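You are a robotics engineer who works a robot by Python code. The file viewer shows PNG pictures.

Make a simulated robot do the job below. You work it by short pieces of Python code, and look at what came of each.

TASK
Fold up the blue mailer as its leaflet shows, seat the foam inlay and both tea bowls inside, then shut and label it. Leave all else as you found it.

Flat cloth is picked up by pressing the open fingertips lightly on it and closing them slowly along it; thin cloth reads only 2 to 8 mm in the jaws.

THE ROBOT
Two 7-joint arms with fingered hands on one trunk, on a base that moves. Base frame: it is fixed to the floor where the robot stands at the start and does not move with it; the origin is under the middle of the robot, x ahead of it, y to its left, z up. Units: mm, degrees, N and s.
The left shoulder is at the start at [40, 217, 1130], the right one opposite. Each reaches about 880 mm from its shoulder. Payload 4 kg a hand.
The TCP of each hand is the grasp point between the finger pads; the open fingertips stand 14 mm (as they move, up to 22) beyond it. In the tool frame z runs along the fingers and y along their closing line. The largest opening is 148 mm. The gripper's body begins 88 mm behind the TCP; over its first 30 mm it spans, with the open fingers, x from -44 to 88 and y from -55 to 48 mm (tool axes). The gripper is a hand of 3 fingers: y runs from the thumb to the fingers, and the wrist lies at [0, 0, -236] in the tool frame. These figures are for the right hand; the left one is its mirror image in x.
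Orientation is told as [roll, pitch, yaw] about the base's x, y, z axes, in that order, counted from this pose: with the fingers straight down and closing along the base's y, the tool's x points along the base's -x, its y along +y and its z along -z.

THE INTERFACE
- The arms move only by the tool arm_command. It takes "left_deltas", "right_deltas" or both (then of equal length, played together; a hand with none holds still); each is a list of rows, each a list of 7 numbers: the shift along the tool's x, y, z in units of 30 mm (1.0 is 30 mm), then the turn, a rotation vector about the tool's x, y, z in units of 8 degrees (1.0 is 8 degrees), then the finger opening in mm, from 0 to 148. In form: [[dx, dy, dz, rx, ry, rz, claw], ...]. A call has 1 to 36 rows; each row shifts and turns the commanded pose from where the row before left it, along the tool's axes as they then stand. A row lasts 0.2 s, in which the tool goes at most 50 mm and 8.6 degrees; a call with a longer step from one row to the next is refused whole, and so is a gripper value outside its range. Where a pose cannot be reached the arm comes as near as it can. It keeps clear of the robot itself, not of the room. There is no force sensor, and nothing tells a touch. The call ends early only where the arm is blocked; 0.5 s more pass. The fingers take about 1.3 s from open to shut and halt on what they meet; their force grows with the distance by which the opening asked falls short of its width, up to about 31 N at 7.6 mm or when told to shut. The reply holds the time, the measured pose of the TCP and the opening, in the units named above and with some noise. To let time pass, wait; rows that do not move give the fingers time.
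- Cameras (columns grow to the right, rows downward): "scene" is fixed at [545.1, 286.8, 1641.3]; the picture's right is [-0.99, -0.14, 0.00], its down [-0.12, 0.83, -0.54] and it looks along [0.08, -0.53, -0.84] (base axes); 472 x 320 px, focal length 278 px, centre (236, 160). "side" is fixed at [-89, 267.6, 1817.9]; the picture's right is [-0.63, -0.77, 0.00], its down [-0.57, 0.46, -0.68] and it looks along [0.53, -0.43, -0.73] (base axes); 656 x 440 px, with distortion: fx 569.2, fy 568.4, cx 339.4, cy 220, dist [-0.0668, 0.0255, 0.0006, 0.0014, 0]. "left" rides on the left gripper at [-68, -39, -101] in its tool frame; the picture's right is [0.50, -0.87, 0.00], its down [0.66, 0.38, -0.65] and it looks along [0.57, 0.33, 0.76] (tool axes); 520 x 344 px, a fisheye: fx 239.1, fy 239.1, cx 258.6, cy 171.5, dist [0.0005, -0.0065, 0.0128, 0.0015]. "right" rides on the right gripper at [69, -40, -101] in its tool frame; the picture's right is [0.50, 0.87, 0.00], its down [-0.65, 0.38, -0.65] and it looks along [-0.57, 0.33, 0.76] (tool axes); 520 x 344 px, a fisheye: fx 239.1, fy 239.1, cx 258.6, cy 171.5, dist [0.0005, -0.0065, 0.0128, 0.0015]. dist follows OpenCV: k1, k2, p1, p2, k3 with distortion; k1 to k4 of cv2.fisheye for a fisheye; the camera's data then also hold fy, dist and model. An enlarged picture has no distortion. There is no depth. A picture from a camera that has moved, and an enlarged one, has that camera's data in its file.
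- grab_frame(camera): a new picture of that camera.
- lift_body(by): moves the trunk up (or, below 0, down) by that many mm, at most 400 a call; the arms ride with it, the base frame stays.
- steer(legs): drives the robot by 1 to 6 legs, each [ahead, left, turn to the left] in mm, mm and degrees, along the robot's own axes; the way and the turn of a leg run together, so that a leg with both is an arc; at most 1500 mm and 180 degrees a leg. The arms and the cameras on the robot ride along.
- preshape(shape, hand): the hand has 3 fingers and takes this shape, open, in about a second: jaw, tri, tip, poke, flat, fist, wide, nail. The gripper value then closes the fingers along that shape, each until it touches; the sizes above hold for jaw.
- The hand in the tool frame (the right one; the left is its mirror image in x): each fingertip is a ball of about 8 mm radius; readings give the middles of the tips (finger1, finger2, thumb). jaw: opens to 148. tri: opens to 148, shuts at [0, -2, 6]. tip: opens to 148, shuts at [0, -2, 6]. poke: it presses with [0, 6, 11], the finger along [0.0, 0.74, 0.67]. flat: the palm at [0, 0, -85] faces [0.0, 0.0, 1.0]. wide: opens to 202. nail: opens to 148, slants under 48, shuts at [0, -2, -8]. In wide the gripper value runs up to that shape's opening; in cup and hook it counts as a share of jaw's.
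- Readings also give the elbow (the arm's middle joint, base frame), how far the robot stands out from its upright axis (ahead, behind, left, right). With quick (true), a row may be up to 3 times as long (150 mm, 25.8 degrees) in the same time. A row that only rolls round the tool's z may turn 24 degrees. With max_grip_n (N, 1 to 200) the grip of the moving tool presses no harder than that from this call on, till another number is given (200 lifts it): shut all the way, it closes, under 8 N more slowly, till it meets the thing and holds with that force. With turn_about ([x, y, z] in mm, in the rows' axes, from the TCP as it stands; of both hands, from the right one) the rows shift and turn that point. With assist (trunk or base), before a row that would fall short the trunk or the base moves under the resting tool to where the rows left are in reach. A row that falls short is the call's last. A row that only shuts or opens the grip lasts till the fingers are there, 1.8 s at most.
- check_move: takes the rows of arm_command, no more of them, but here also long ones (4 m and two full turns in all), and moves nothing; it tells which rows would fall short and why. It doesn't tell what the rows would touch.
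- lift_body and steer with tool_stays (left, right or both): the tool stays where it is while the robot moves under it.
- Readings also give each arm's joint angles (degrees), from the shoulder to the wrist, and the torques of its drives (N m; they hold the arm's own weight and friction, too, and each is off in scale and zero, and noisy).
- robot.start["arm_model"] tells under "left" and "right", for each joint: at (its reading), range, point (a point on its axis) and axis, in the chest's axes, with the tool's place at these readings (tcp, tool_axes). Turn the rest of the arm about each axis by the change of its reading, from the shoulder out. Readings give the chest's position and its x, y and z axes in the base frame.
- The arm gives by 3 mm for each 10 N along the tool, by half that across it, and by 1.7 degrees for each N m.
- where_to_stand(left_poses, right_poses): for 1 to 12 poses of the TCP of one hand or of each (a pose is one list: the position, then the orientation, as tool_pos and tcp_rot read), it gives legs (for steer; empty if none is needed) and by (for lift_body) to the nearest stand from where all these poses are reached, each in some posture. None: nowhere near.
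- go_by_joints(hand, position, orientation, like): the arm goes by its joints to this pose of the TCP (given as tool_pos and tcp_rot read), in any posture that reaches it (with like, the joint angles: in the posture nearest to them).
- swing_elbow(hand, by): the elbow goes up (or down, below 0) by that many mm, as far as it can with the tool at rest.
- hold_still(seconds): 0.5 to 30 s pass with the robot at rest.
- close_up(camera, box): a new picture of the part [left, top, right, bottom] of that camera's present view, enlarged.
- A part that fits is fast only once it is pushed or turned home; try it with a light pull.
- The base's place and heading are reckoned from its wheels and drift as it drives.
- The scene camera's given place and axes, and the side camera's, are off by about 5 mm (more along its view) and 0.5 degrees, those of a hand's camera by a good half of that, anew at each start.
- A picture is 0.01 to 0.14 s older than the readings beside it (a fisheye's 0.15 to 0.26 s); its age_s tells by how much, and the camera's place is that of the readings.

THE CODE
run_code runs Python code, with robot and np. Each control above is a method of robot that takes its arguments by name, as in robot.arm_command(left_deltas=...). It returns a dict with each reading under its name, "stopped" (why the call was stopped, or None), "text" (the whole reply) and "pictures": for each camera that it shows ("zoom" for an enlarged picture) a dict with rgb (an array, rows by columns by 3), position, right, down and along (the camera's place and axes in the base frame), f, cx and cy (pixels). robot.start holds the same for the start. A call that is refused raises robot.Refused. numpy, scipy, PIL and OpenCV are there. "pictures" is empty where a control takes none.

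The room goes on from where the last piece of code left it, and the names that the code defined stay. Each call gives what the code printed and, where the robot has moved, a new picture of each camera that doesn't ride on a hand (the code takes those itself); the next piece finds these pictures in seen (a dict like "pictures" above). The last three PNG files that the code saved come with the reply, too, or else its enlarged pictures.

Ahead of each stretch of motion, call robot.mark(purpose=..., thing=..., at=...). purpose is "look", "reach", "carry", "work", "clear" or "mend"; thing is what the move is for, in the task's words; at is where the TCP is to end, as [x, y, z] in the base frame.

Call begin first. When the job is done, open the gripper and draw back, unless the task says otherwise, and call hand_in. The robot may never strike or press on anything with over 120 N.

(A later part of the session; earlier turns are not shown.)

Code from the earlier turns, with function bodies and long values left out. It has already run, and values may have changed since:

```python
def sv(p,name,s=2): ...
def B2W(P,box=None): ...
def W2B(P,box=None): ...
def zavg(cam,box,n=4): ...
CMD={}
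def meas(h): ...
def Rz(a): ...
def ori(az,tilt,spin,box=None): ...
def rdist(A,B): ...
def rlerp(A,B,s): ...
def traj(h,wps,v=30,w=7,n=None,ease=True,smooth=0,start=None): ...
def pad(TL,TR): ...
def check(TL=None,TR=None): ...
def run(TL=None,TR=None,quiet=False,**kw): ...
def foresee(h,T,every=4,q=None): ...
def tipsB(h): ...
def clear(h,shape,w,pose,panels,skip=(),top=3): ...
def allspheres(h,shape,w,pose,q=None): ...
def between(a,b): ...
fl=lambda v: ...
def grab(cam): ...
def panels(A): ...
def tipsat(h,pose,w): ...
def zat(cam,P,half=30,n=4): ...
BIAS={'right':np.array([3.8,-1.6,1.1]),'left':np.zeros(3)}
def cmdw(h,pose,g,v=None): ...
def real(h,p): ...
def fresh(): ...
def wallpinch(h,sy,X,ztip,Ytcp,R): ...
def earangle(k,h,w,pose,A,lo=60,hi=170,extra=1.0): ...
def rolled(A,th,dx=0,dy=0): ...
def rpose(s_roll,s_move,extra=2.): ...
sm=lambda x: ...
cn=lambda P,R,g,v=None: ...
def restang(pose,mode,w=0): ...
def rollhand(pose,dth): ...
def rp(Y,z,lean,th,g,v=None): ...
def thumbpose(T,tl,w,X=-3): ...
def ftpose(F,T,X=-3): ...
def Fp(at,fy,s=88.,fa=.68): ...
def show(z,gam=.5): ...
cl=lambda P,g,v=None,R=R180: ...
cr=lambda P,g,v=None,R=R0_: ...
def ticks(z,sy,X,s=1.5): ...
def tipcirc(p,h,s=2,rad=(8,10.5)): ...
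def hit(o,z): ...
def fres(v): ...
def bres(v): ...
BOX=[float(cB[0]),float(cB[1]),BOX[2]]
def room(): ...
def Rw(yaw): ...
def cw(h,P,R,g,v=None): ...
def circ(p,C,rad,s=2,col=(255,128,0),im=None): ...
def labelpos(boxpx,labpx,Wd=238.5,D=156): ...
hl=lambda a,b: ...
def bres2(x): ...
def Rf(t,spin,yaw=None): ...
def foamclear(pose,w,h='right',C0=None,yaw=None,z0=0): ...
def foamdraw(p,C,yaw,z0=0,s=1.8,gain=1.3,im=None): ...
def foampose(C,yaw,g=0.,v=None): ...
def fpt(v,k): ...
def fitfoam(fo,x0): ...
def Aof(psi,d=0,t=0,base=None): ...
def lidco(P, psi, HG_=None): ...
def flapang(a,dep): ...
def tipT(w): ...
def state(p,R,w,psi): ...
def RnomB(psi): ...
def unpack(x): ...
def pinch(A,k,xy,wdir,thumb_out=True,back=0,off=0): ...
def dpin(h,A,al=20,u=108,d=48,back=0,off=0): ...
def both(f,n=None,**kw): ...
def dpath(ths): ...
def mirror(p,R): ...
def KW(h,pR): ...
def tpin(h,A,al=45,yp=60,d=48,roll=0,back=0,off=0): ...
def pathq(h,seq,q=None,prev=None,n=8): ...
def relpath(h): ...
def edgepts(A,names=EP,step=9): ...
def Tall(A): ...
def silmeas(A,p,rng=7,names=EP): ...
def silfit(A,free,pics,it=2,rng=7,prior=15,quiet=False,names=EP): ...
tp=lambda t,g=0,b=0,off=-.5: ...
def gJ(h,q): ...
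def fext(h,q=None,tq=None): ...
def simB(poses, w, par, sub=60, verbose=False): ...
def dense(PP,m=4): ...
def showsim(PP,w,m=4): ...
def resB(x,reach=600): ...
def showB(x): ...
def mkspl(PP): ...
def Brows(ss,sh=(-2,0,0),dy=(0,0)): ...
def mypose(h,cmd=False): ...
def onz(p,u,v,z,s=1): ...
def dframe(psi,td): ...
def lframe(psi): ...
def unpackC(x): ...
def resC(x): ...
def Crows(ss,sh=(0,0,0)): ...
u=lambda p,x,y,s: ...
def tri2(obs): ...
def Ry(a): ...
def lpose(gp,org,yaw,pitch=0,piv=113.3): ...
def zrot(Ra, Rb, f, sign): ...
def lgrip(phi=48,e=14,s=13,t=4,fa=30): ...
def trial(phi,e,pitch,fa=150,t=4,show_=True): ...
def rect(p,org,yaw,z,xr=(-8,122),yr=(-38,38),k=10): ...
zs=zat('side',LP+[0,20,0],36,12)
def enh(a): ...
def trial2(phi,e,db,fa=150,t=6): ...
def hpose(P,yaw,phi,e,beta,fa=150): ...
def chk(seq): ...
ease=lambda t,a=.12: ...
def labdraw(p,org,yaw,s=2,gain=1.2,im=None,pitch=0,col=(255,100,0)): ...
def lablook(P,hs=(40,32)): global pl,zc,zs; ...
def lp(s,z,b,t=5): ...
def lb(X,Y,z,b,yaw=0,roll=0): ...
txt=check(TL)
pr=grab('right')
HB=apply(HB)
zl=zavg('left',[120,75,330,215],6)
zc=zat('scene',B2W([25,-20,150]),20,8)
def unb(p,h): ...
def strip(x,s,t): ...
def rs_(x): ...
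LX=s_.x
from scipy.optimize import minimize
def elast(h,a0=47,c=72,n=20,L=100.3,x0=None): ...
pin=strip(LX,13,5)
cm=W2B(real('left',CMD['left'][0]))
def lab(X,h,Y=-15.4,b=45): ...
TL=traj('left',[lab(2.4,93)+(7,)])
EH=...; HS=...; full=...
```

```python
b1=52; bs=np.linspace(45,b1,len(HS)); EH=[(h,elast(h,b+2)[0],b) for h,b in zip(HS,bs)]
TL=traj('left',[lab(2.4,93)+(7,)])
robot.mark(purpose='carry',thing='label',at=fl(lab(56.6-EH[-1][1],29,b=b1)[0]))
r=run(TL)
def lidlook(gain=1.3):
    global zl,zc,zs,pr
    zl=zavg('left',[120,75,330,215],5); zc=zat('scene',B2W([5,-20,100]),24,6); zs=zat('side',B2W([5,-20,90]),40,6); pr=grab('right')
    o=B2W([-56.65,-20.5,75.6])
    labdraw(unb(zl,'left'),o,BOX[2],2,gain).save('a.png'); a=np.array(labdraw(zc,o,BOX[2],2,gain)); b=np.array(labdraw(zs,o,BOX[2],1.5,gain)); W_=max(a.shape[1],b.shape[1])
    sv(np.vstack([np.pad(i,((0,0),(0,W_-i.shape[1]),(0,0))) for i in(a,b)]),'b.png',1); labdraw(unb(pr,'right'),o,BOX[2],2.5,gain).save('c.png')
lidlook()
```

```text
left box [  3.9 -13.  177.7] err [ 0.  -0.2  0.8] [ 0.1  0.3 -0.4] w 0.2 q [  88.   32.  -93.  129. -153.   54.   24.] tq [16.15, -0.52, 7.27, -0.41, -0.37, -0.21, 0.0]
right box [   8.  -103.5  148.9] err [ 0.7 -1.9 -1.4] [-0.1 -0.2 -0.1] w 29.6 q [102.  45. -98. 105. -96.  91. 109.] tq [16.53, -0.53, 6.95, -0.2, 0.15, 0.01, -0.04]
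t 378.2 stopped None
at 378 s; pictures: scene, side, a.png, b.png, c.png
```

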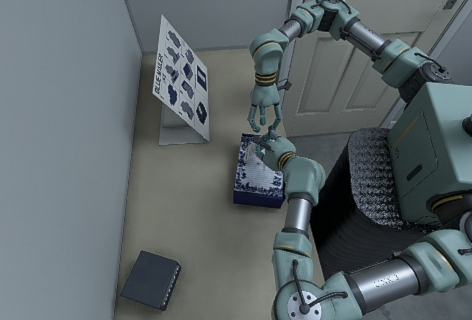

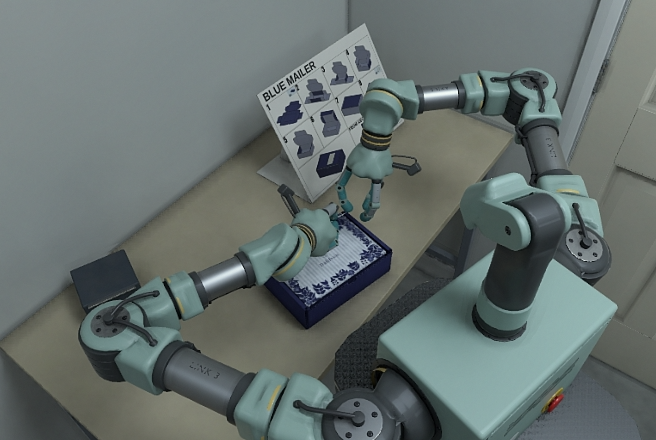

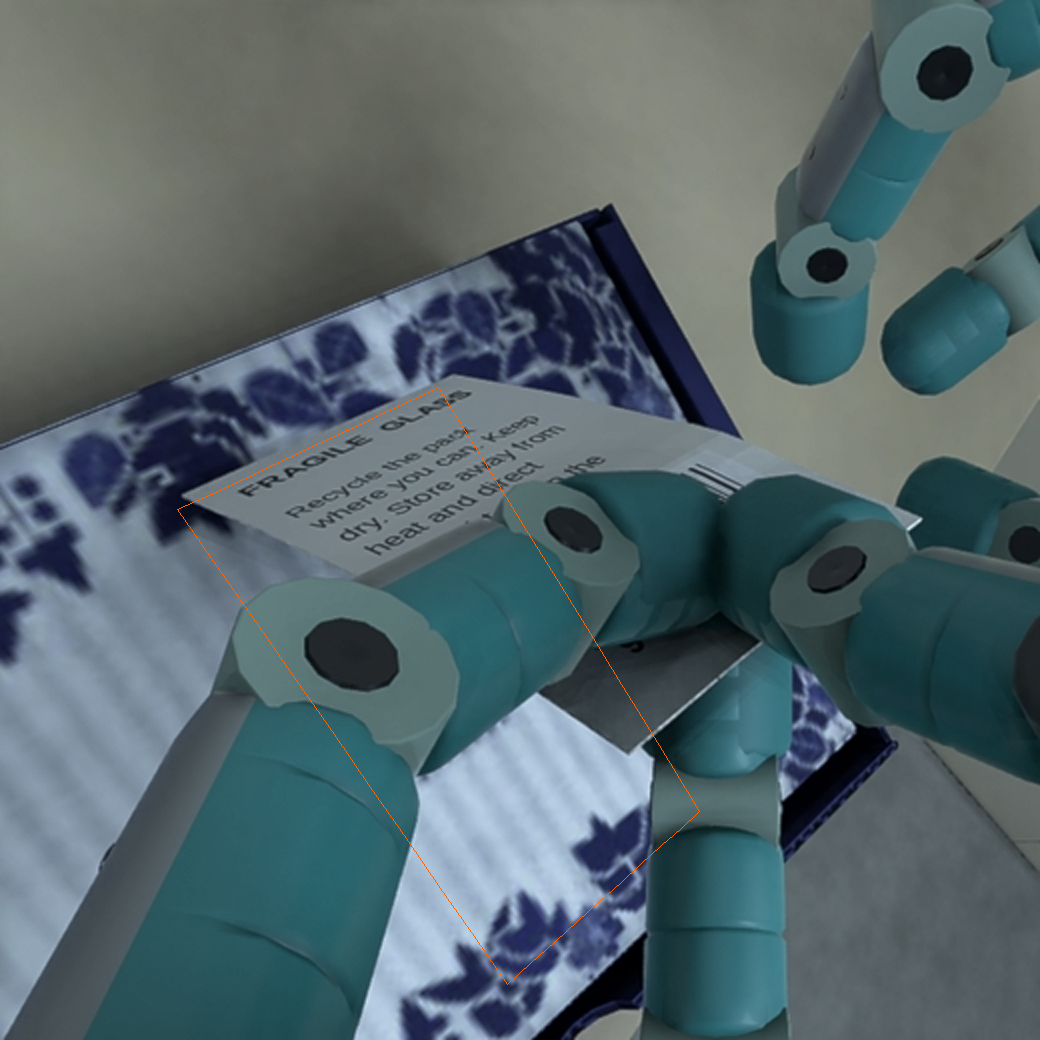

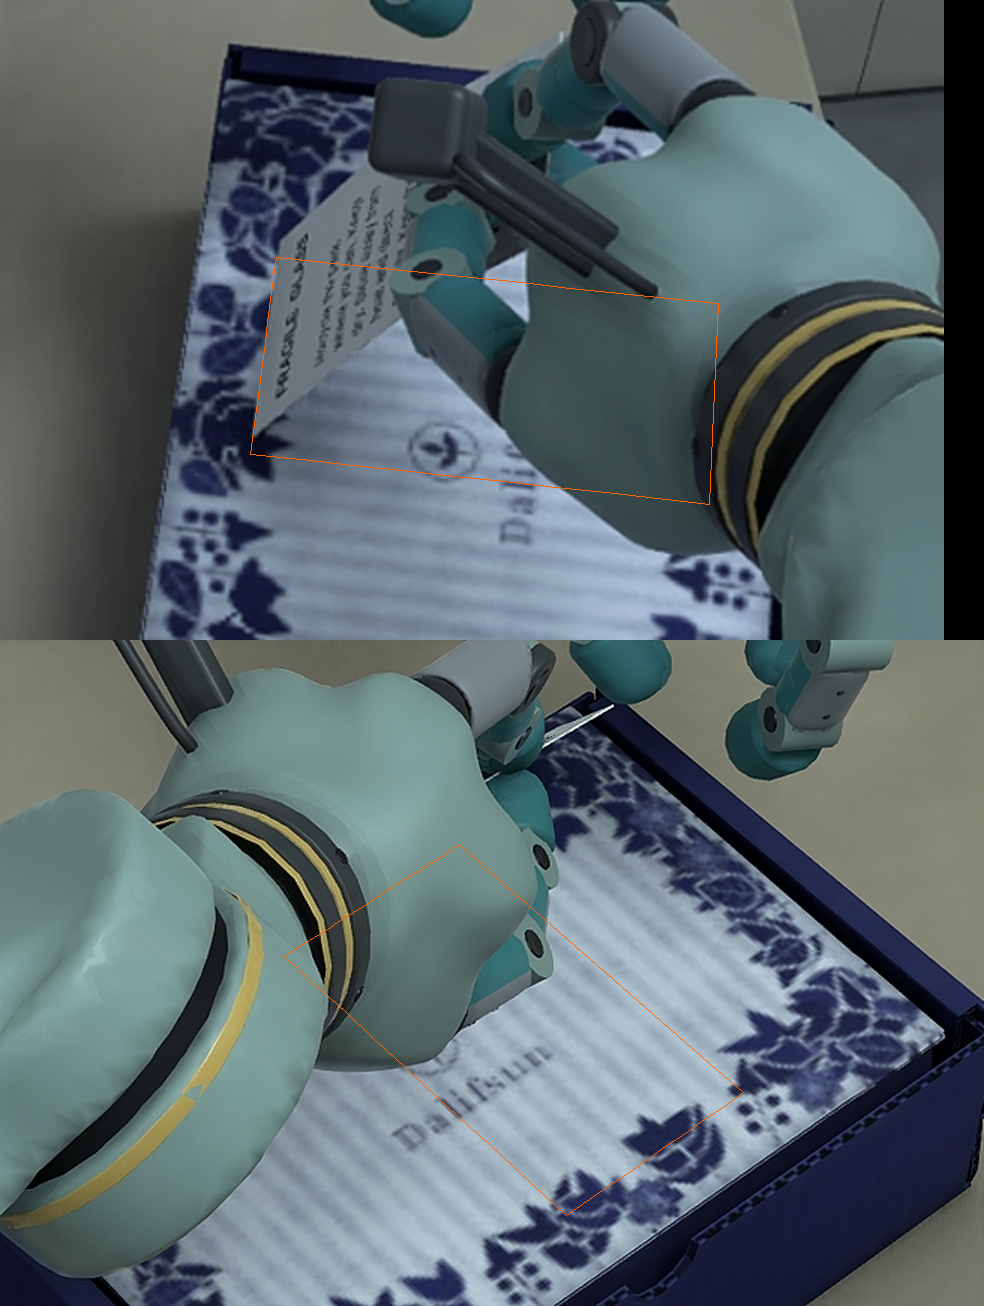

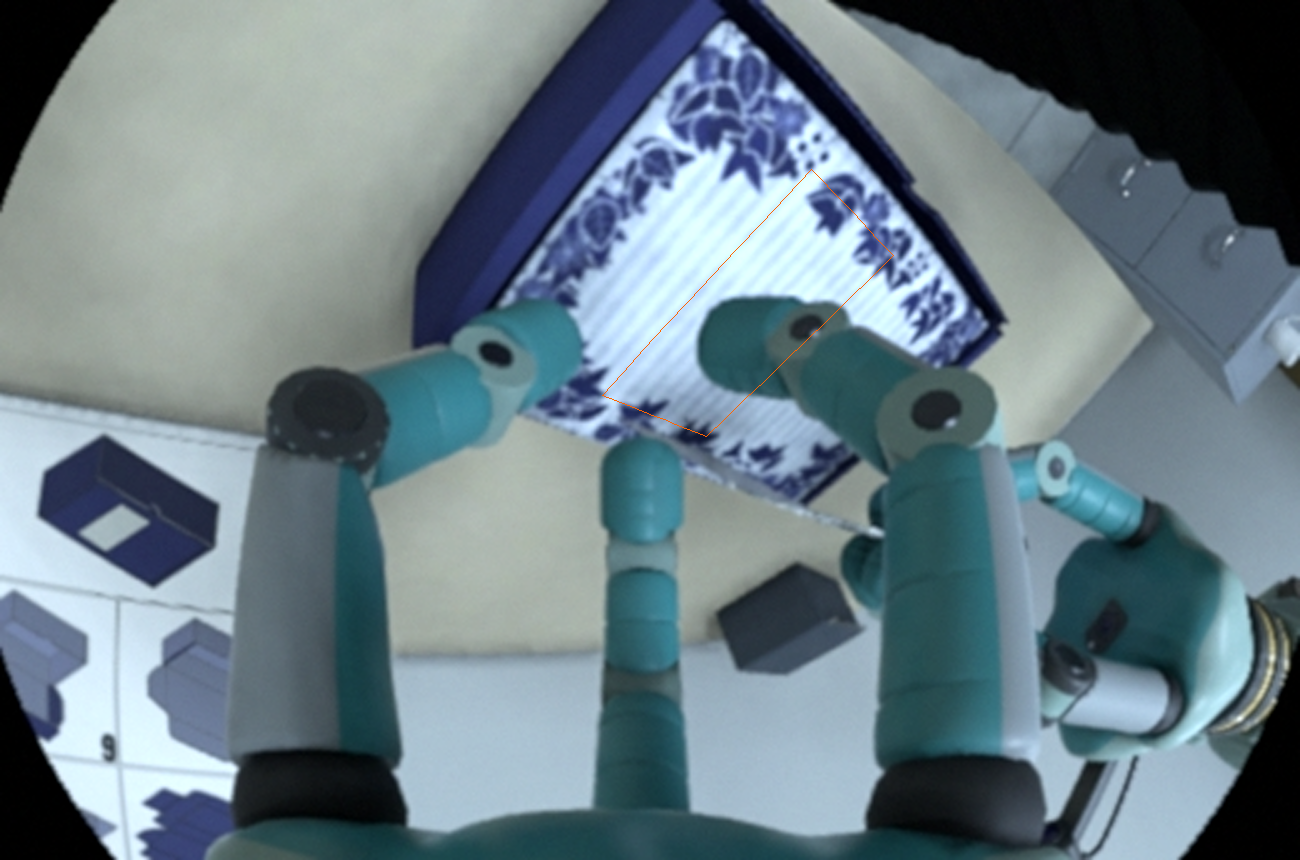

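```python
zl_=unb(zl,'left')
for k,o in {'farL':[u(zl_,181,497,2),u(zc,255,437,2)],'farR':[u(zl_,453,374,2),u(zc,280,241,2)]}.items():
    X,e=tri2(o); print(k,W2B(X),round(e,1))
thT=np.array([0,-23.,6]); RP=ori(-70,20,15)
def rthumb(X,Y,z,v=None,R=None): 
    R=RP if R is None else R; return cmdw('right',(B2W([X,Y,z])-R@thT,R),30,v)
Lp=[lab(2.3,88.5)]+[lab(56.6-X,h,b=b) for h,X,b in EH]
TL=traj('left',[w+(9,) for w in Lp],smooth=.5)
TR=traj('right',[rthumb(38,-75,128,16),rthumb(50,-24,104,12)],smooth=1,n=9); TR=[(CMD['right'][0],CMD['right'][1],30)]*(len(TL)+2-9)+TR
print(len(TL),len(TR),check(TL,TR).split('\n')[0]); a_,b_=pad(TL,TR)
print([between(allspheres('left','jaw',0,x[:2]),allspheres('right','jaw',30,y[:2])) for x,y in zip(a_,b_)][-10:])
print(between(allspheres('left','jaw',24,a_[-1][:2]),allspheres('right','jaw',30,rthumb(50,-21,82)[:2])),tipsat('right',(real('right',rthumb(50,-21,82)[0]),RP),30))
print(clear('left','jaw',0,(real('left',TL[-1][0]),TL[-1][1]),panels(HB),top=2),tipsat('left',(real('left',TL[-1][0]),TL[-1][1]),0))
```

```text
farL [56.2 10.5 85.8] 0.5
farR [ 56.2 -50.3  83.8] 0.5
11 13 every row is in reach
[(56.9, 'Tt', 'Ad'), (51.2, 'Tt', 'At'), (42.0, 'Tt', 'At'), (34.4, 'Tt', 'At'), (32.2, 'Tt', 'At'), (32.5, 'Td', 'Ad'), (32.4, 'Bd', 'At'), (30.2, 'Tm', 'Am'), (29.0, 'Tm', 'Am'), (28.9, 'Bm', 'Ad')]
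(15.7, 'Bd', 'Am') {'Tt': array([ 50., -21.,  82.]), 'At': array([23.,  5., 94.]), 'Bt': array([61., 16., 93.]), 'cam': array([ 16., -82., 200.])}
[(22.8, 'At', 'lid'), (27.7, 'Am', 'tuck')] {'Tt': array([-32., -19., 114.]), 'At': array([-37., -16., 106.]), 'Bt': array([-28., -13., 108.]), 'cam': array([-24.,  77., 213.])}
at 378 s; pictures: scene, side
```

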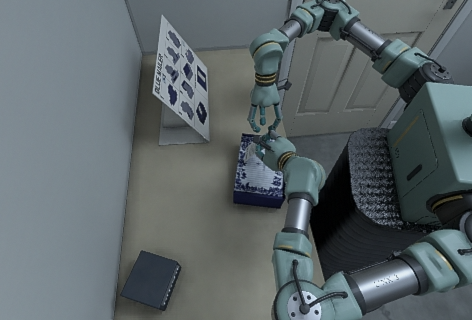

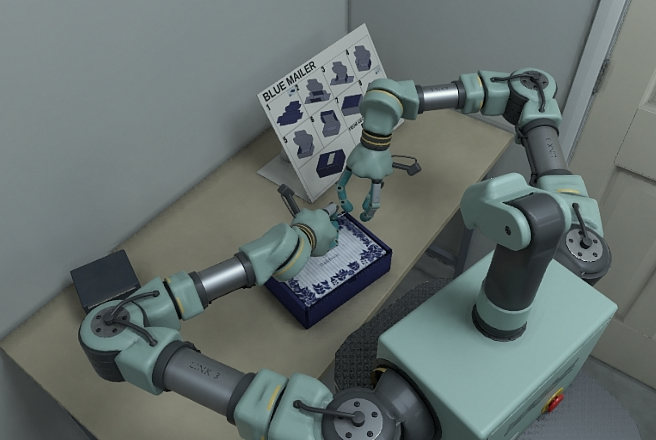

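```python
a_,b_=pad(TL,TR); cl_=[]
for x,y in zip(a_,b_):
    pz=W2B(real('left',x[0]))+[-1,-4,-8]; poly={'lab':np.array([[56.6,9.5,75.6],[56.6,-50.5,75.6],[pz[0]-7,-50.5,pz[2]+9],[pz[0]-7,9.5,pz[2]+9]])}
    cl_.append(clear('right','jaw',30,(real('right',y[0]),y[1]),poly,top=1)[0][0])
print(cl_); assert min(cl_)>8
r=run(TL,TR); print(fext('left'))
lidlook()
```

```text
[25.1, 26.0, 28.2, 31.0, 26.1, 19.3, 17.5, 22.0, 24.4, 23.1, 19.6, 16.4, 14.9]
left box [-33.3 -12.4 110.3] err [-0.4  0.3 -2.7] [-0.1 -0.2  0.1] w 0.2 q [  79.   32.  -95.  132. -160.   55.   28.] tq [15.7, 0.4, 6.61, 1.1, -0.3, -0.16, -0.05]
right box [ 47.7  -9.5 116.2] err [ 0.5 -2.5 -1.6] [-0.2  0.1 -0.1] w 29.5 q [ 96.  30. -96.  92. -95.  88. 107.] tq [19.21, 0.01, 7.09, -0.17, 0.29, 0.18, 0.05]
t 381.7 stopped None
[ 0.1 -0.9  0.7]
at 382 s; pictures: scene, side, a.png, b.png, c.png
```

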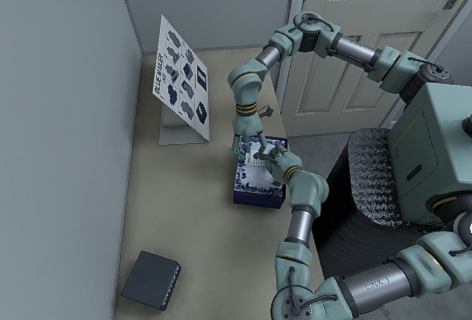

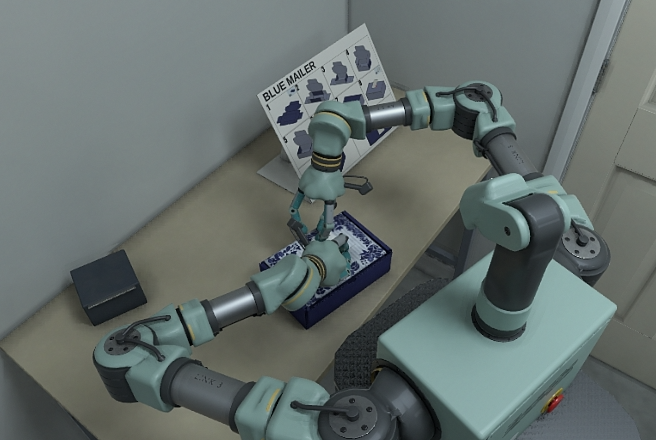

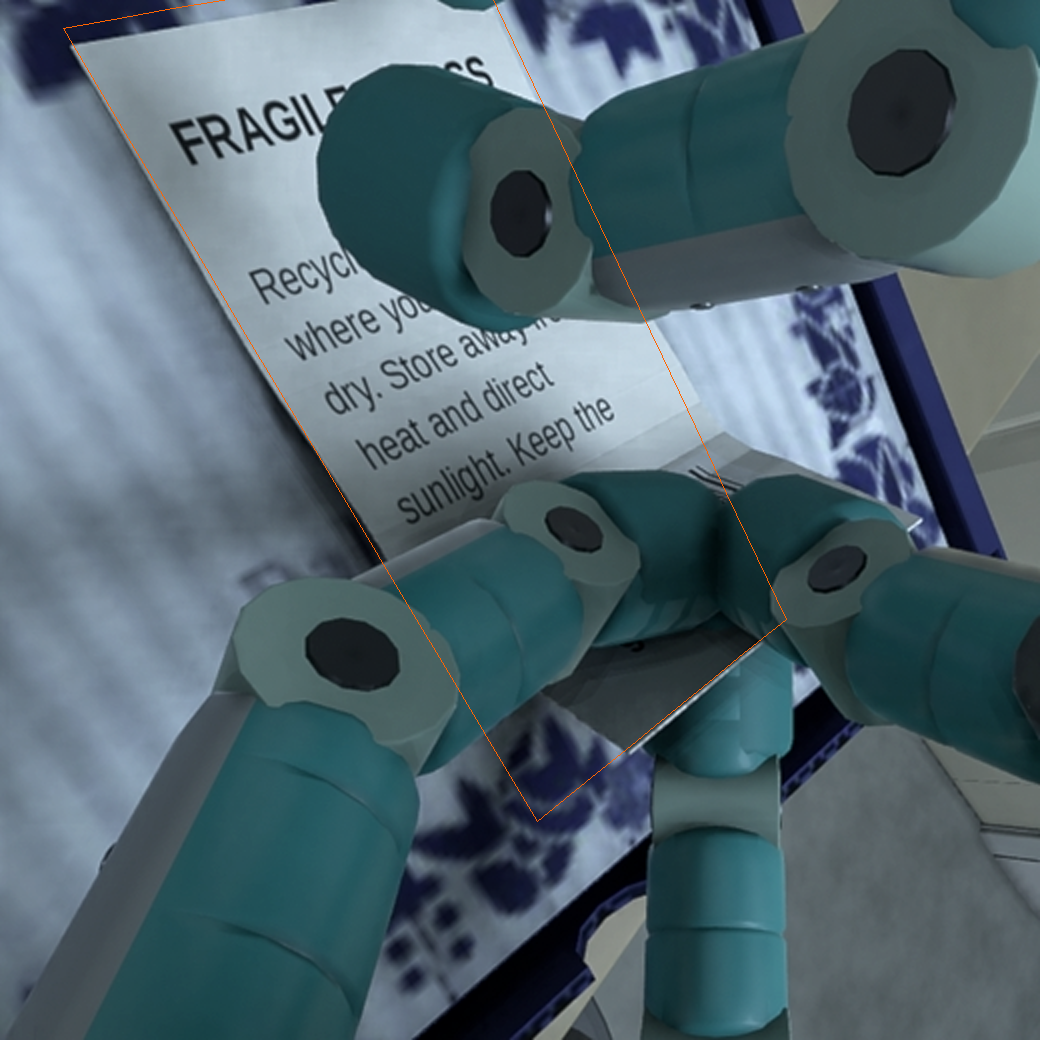

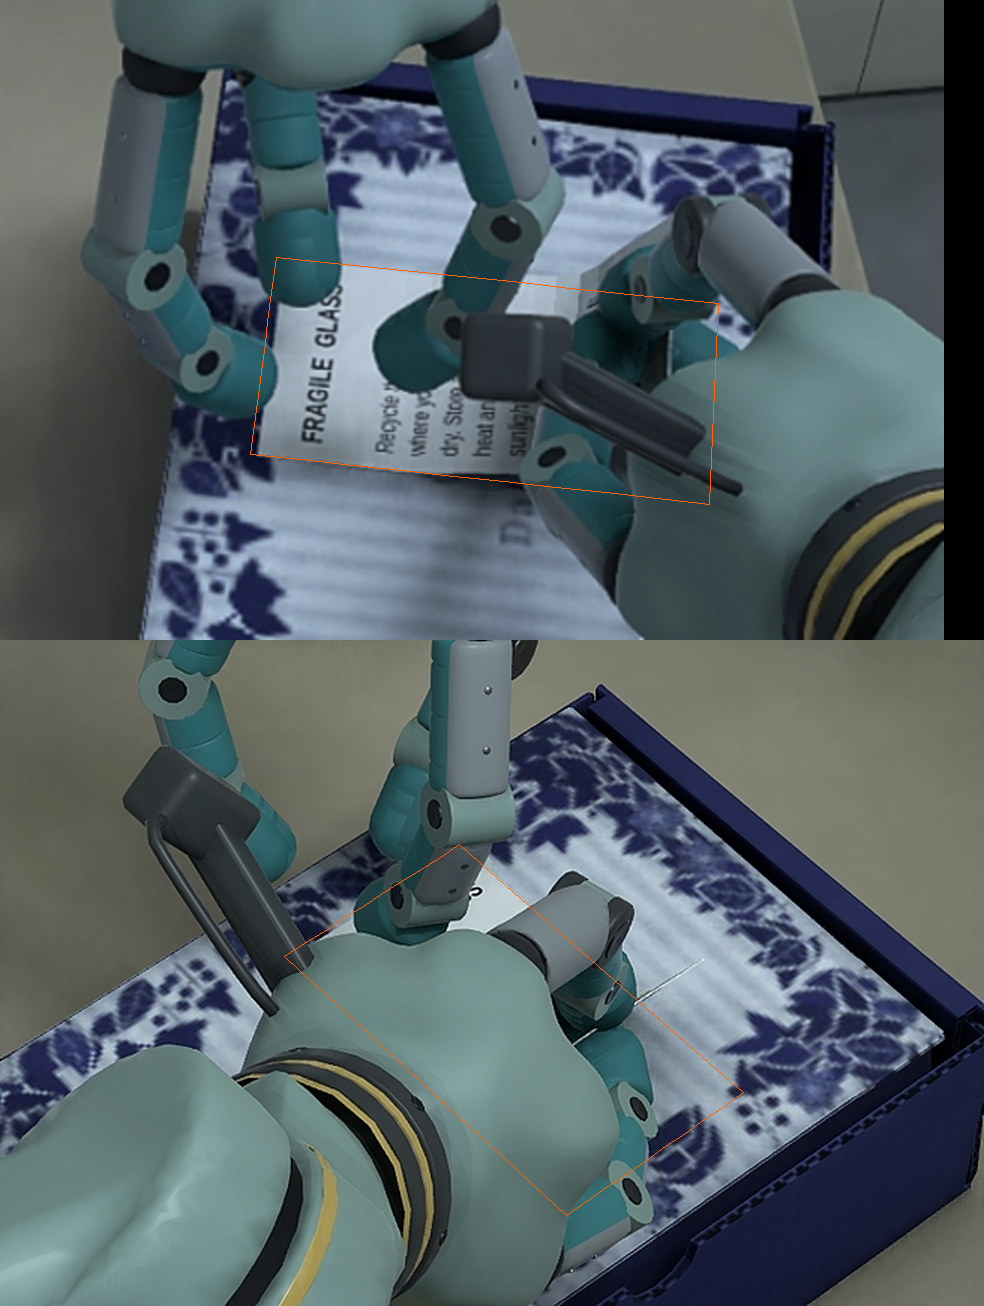

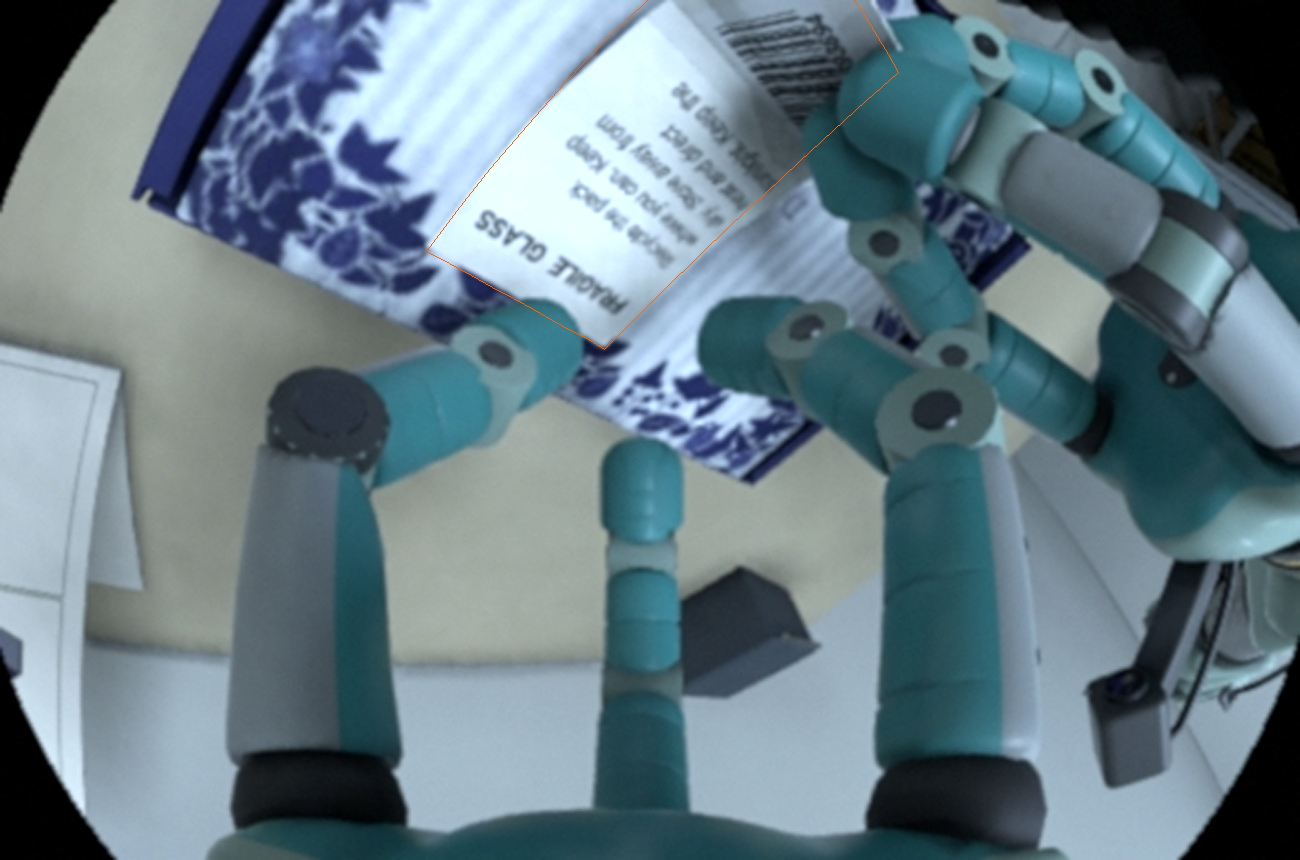

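```python
TR=traj('right',[rthumb(49,-19.5,90,9),rthumb(49,-19.5,80.5,4)])
robot.mark(purpose='work',thing='label, pressed onto the lid',at=fl(TR[-1][0]))
r=run(None,TR); print(fext('right'),tipsB('right')-BIAS['right'])
lidlook()
```

```text
left box [-33.5 -12.4 110.4] err [-0.6  0.3 -2.6] [-0.1 -0.2  0.1] w 0.2 q [  79.   32.  -95.  132. -160.   55.   28.] tq [15.22, 0.7, 6.5, 0.97, -0.23, -0.28, -0.04]
right box [46.4 -3.7 96.2] err [ 0.1 -1.2  1.9] [-0.1 -0.  -0.1] w 29.6 q [ 94.  29. -97.  92. -96.  86. 108.] tq [17.29, 0.85, 5.99, 0.27, 0.1, -0.11, -0.06]
t 383.3 stopped None
[-0.3 -1.1  2.9] [[ 21.1   4.4  94.4]
 [ 60.2  15.8  93.4]
 [ 48.6 -19.3  83. ]]
at 383 s; pictures: scene, side, a.png, b.png, c.png
```

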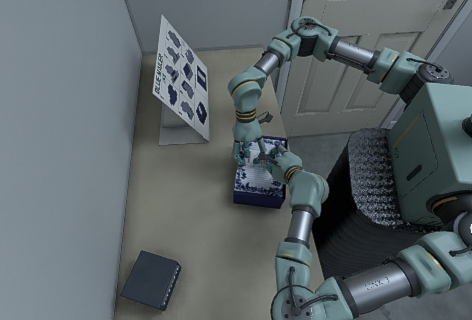

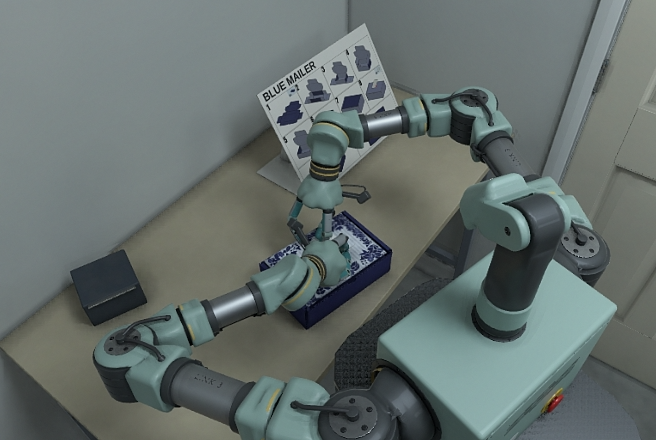

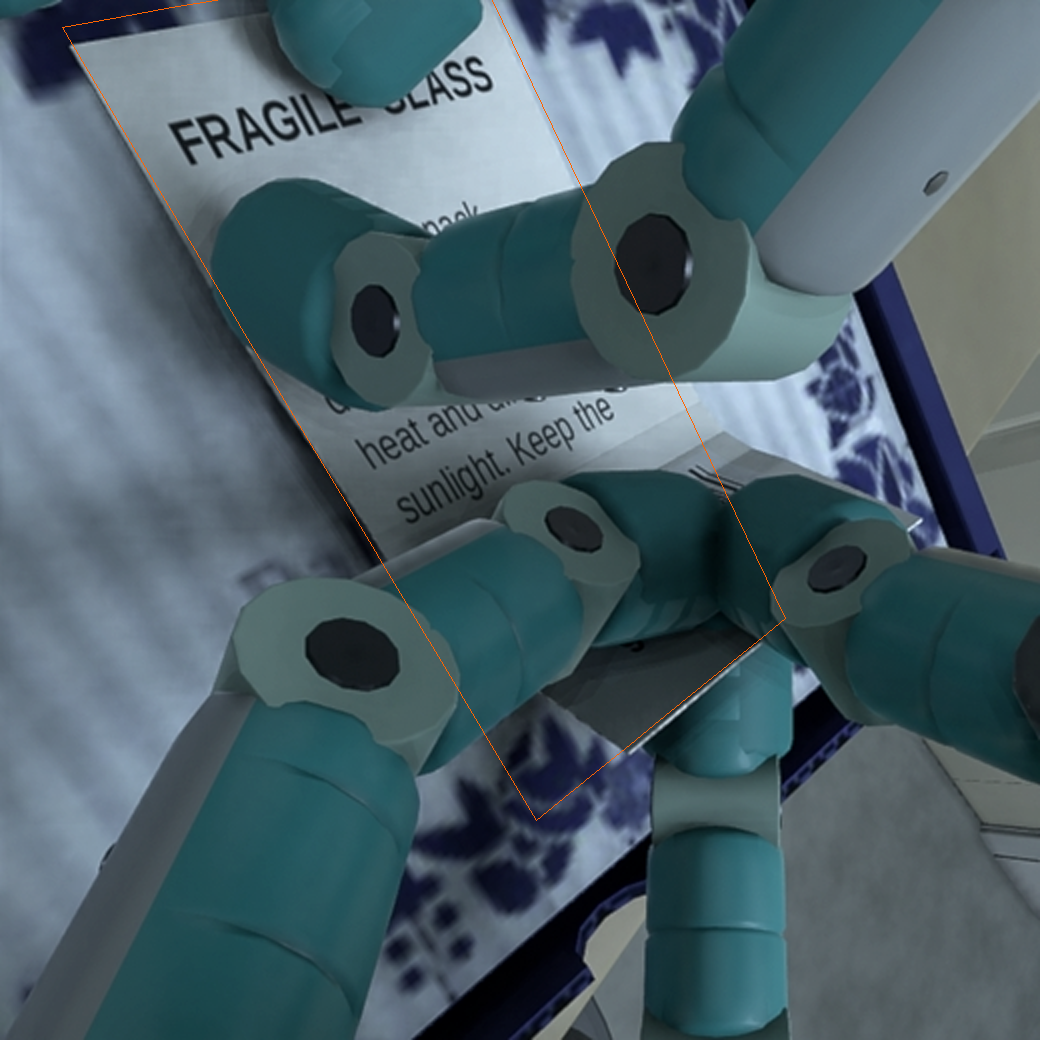

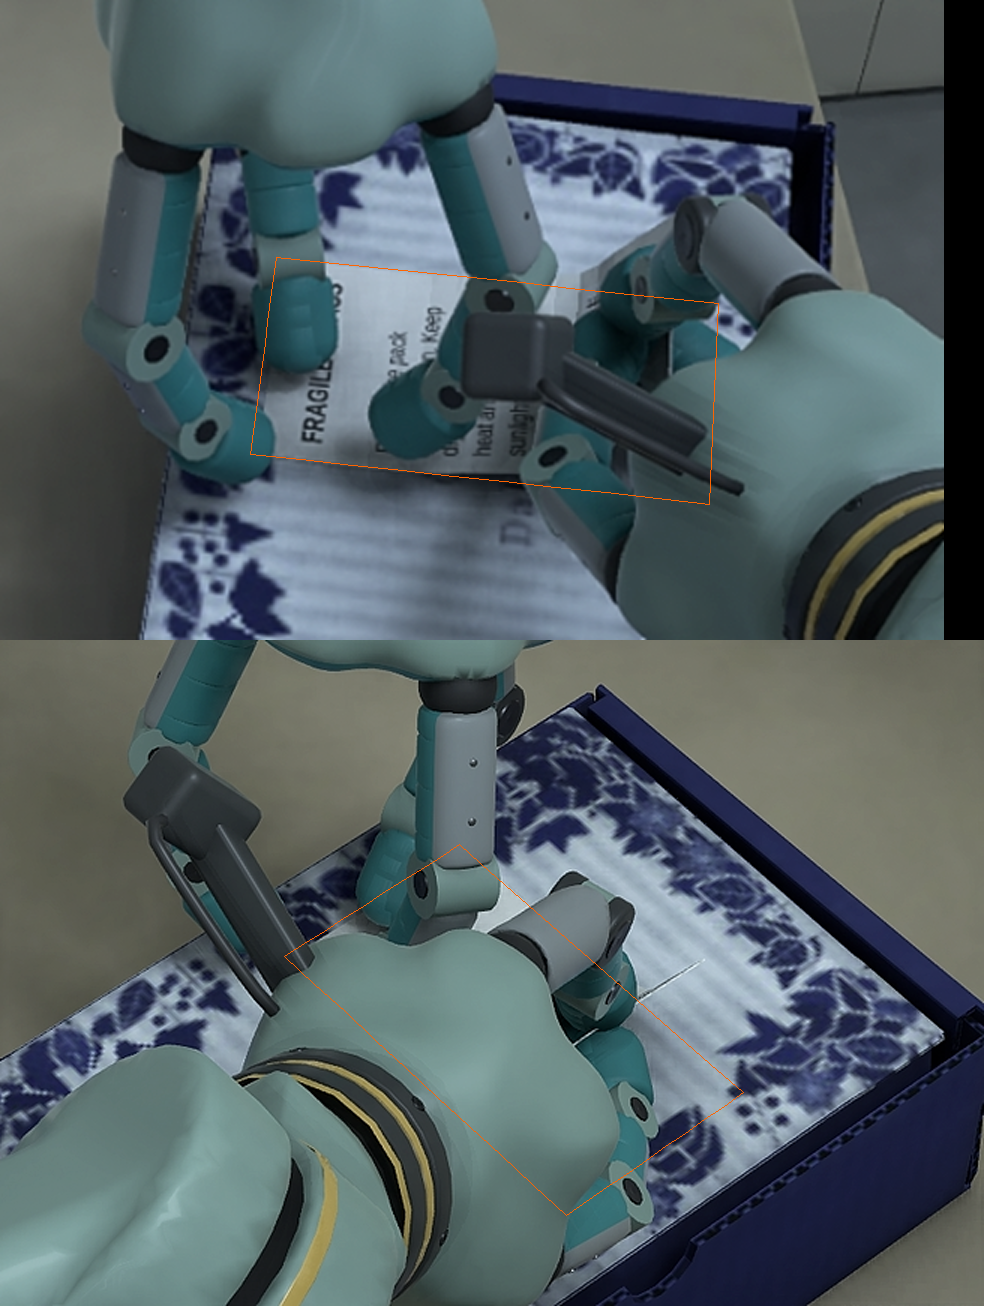

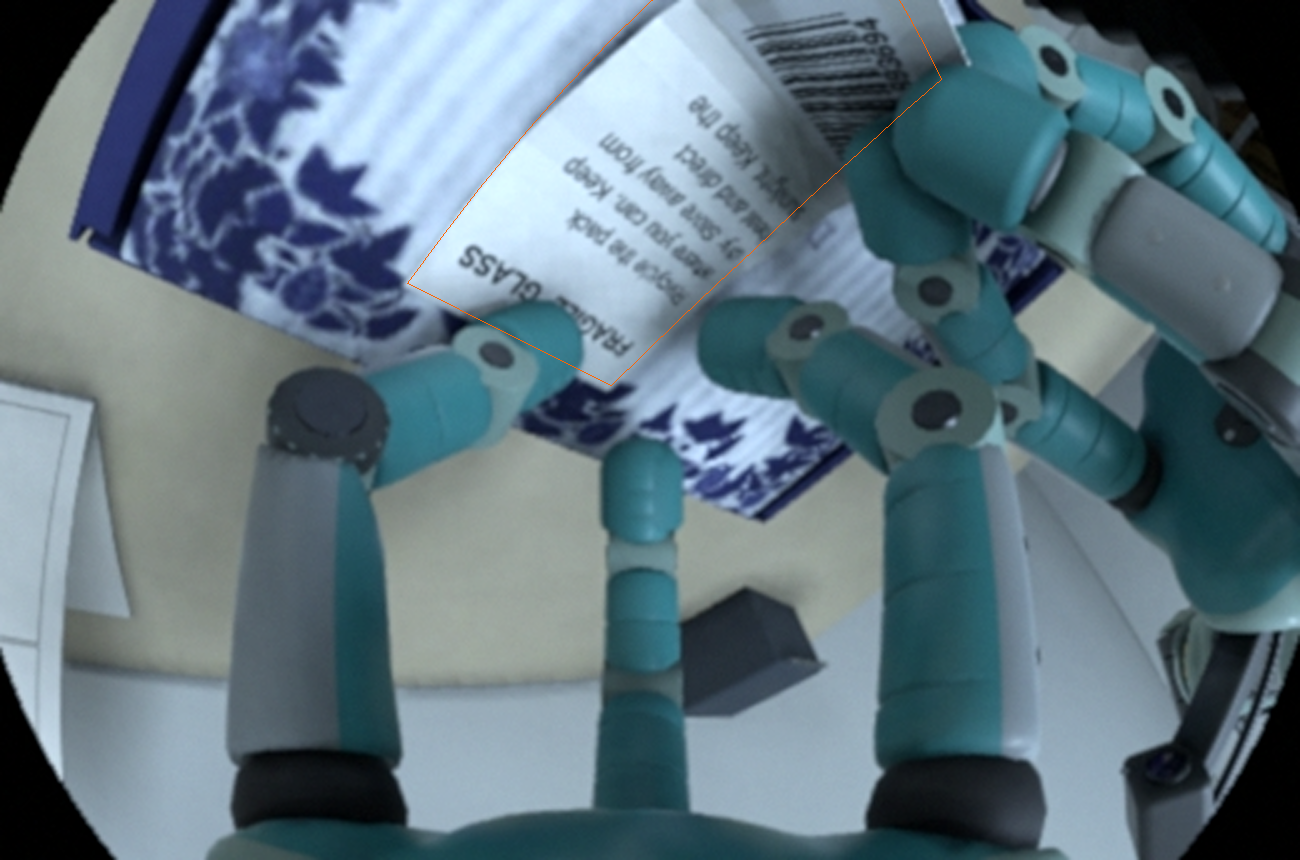

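```python
P0,R0=CMD['left']; Bm=Rz(BOX[2]); tA=np.array([23*.866,11.5,6.])
zt=Bm@np.array([.13,-.58,-.8]); zt/=np.linalg.norm(zt); dn=np.array([0,0,-1.]); dn-=zt*(dn@zt); dn/=np.linalg.norm(dn); a=np.array([.866,.5,0]); RH=np.c_[dn,np.cross(zt,dn),zt]@np.c_[a,np.cross([0,0,1],a),[0,0,1]].T
RH=rlerp(RH,zrot(R0,RH,(1,0),0)[0],.5); print('turn',rdist(R0,RH))
def lA(X,Y,z,v=None,R=None):
    R=RH if R is None else R; return cmdw('left',(B2W([X,Y,z])-R@tA,R),30,v)
T1=[(P0+Bm@[-1,0,1.5],R0,30),(P0+Bm@[-3,0,3],R0,30)]
wp=[(P0+Bm@[-28,4,8],rlerp(R0,RH,.12),30,10),lA(-68,40,112,18,rlerp(R0,RH,.55)),lA(-32,84,100,18),lA(-28,86,88,9),lA(-28,86,78,4.5)]
TL=T1+traj('left',wp,smooth=.8,start=T1[-1]); TR=[rthumb(49,-19.5,79.3)]*len(TL)
print(len(TL),check(TL,TR).split('\n')[0])
for t in TL[:12]: print({k:v.tolist() for k,v in tipsat('left',(real('left',t[0]),t[1]),30).items() if k!='cam'},between(allspheres('left','jaw',30,t[:2]),allspheres('right','jaw',30,TR[0][:2])))
print(clear('left','jaw',30,(real('left',TL[-1][0]),TL[-1][1]),panels(HB),skip=[('At',None),('Ad',None)],top=2),tipsat('left',(real('left',TL[-1][0]),TL[-1][1]),30))
print([between(allspheres('left','jaw',30,TL[-1][:2]),allspheres('right','jaw',30,rthumb(X,-20,79)[:2])) for X in(49,20,-10,-30,-54)])
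```

```text
turn 34.75825026540185
16 every row is in reach
{'Tt': [-33.0, -29.0, 129.0], 'At': [-53.0, -15.0, 98.0], 'Bt': [-15.0, -3.0, 105.0]} (12.2, 'Bd', 'Am')
{'Tt': [-35.0, -29.0, 131.0], 'At': [-55.0, -15.0, 100.0], 'Bt': [-17.0, -3.0, 106.0]} (13.4, 'Bd', 'Am')
{'Tt': [-38.0, -29.0, 131.0], 'At': [-58.0, -14.0, 100.0], 'Bt': [-21.0, -3.0, 107.0]} (16.0, 'Bd', 'Am')
{'Tt': [-45.0, -28.0, 133.0], 'At': [-65.0, -13.0, 102.0], 'Bt': [-27.0, -2.0, 108.0]} (21.7, 'Bd', 'Am')
{'Tt': [-55.0, -26.0, 134.0], 'At': [-74.0, -10.0, 103.0], 'Bt': [-36.0, -0.0, 111.0]} (28.9, 'Bd', 'Am')
{'Tt': [-59.0, -19.0, 136.0], 'At': [-77.0, -1.0, 106.0], 'Bt': [-39.0, 7.0, 114.0]} (32.0, 'Bd', 'Am')
{'Tt': [-58.0, -5.0, 138.0], 'At': [-74.0, 17.0, 108.0], 'Bt': [-35.0, 22.0, 118.0]} (33.3, 'Bt', 'Am')
{'Tt': [-54.0, 11.0, 139.0], 'At': [-68.0, 35.0, 110.0], 'Bt': [-30.0, 36.0, 121.0]} (36.9, 'Bt', 'Am')
{'Tt': [-48.0, 24.0, 136.0], 'At': [-59.0, 51.0, 109.0], 'Bt': [-21.0, 49.0, 120.0]} (40.1, 'Tt', 'Am')
{'Tt': [-38.0, 37.0, 131.0], 'At': [-47.0, 66.0, 105.0], 'Bt': [-10.0, 61.0, 117.0]} (41.0, 'Tt', 'Am')
{'Tt': [-30.0, 48.0, 125.0], 'At': [-36.0, 78.0, 101.0], 'Bt': [1.0, 71.0, 113.0]} (44.7, 'Tt', 'Am')
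{'Tt': [-24.0, 53.0, 118.0], 'At': [-30.0, 85.0, 94.0], 'Bt': [7.0, 76.0, 107.0]} (46.9, 'Tt', 'Am')
[(7.0, 'Bt', 'lid'), (8.7, 'Am', 'aL')] {'Tt': array([-22.,  55., 102.]), 'At': array([-28.,  86.,  78.]), 'Bt': array([ 9., 77., 90.]), 'cam': array([  7., 111., 223.])}
[(48.8, 'Tt', 'Ad'), (35.3, 'Tt', 'Ad'), (30.1, 'Tt', 'Bd'), (22.4, 'Tt', 'Bd'), (22.9, 'Td', 'Bm')]
at 383 s; pictures: scene, side
```

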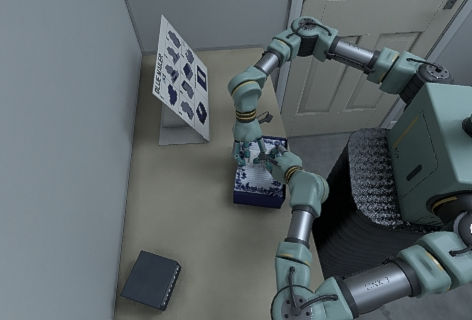

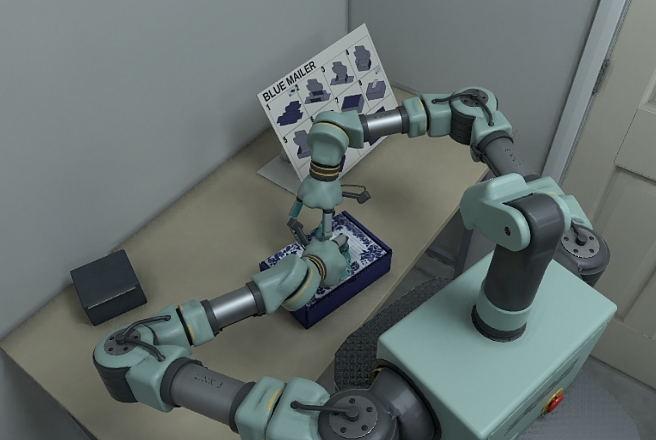

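```python
robot.mark(purpose='clear',thing='label',at=fl(TL[5][0]))
r=run(TL[:6],TR[:6]); print(fext('right'),tipsB('left')-BIAS['left'])
lidlook()
```

```text
left box [-58.7  -0.4 121.3] err [-0.4  0.7 -1.1] [-0.1  0.2  0.1] w 31.5 q [  85.   32.  -97.  136. -154.   56.   24.] tq [14.93, -0.37, 6.33, 0.98, -0.36, -0.19, 0.03]
right box [46.1 -1.9 96.3] err [-0.2  0.6  3.2] [-0.2 -0.1 -0.1] w 29.2 q [ 94.  29. -97.  92. -96.  86. 108.] tq [16.51, 0.7, 5.09, 0.21, -0.09, 0.1, 0.04]
t 386.0 stopped None
[-0.  -0.   4.8] [[-40.8   8.1 113.3]
 [-79.4  -0.1 104. ]
 [-60.4 -18.7 135.2]]
at 386 s; pictures: scene, side, a.png, b.png, c.png
```

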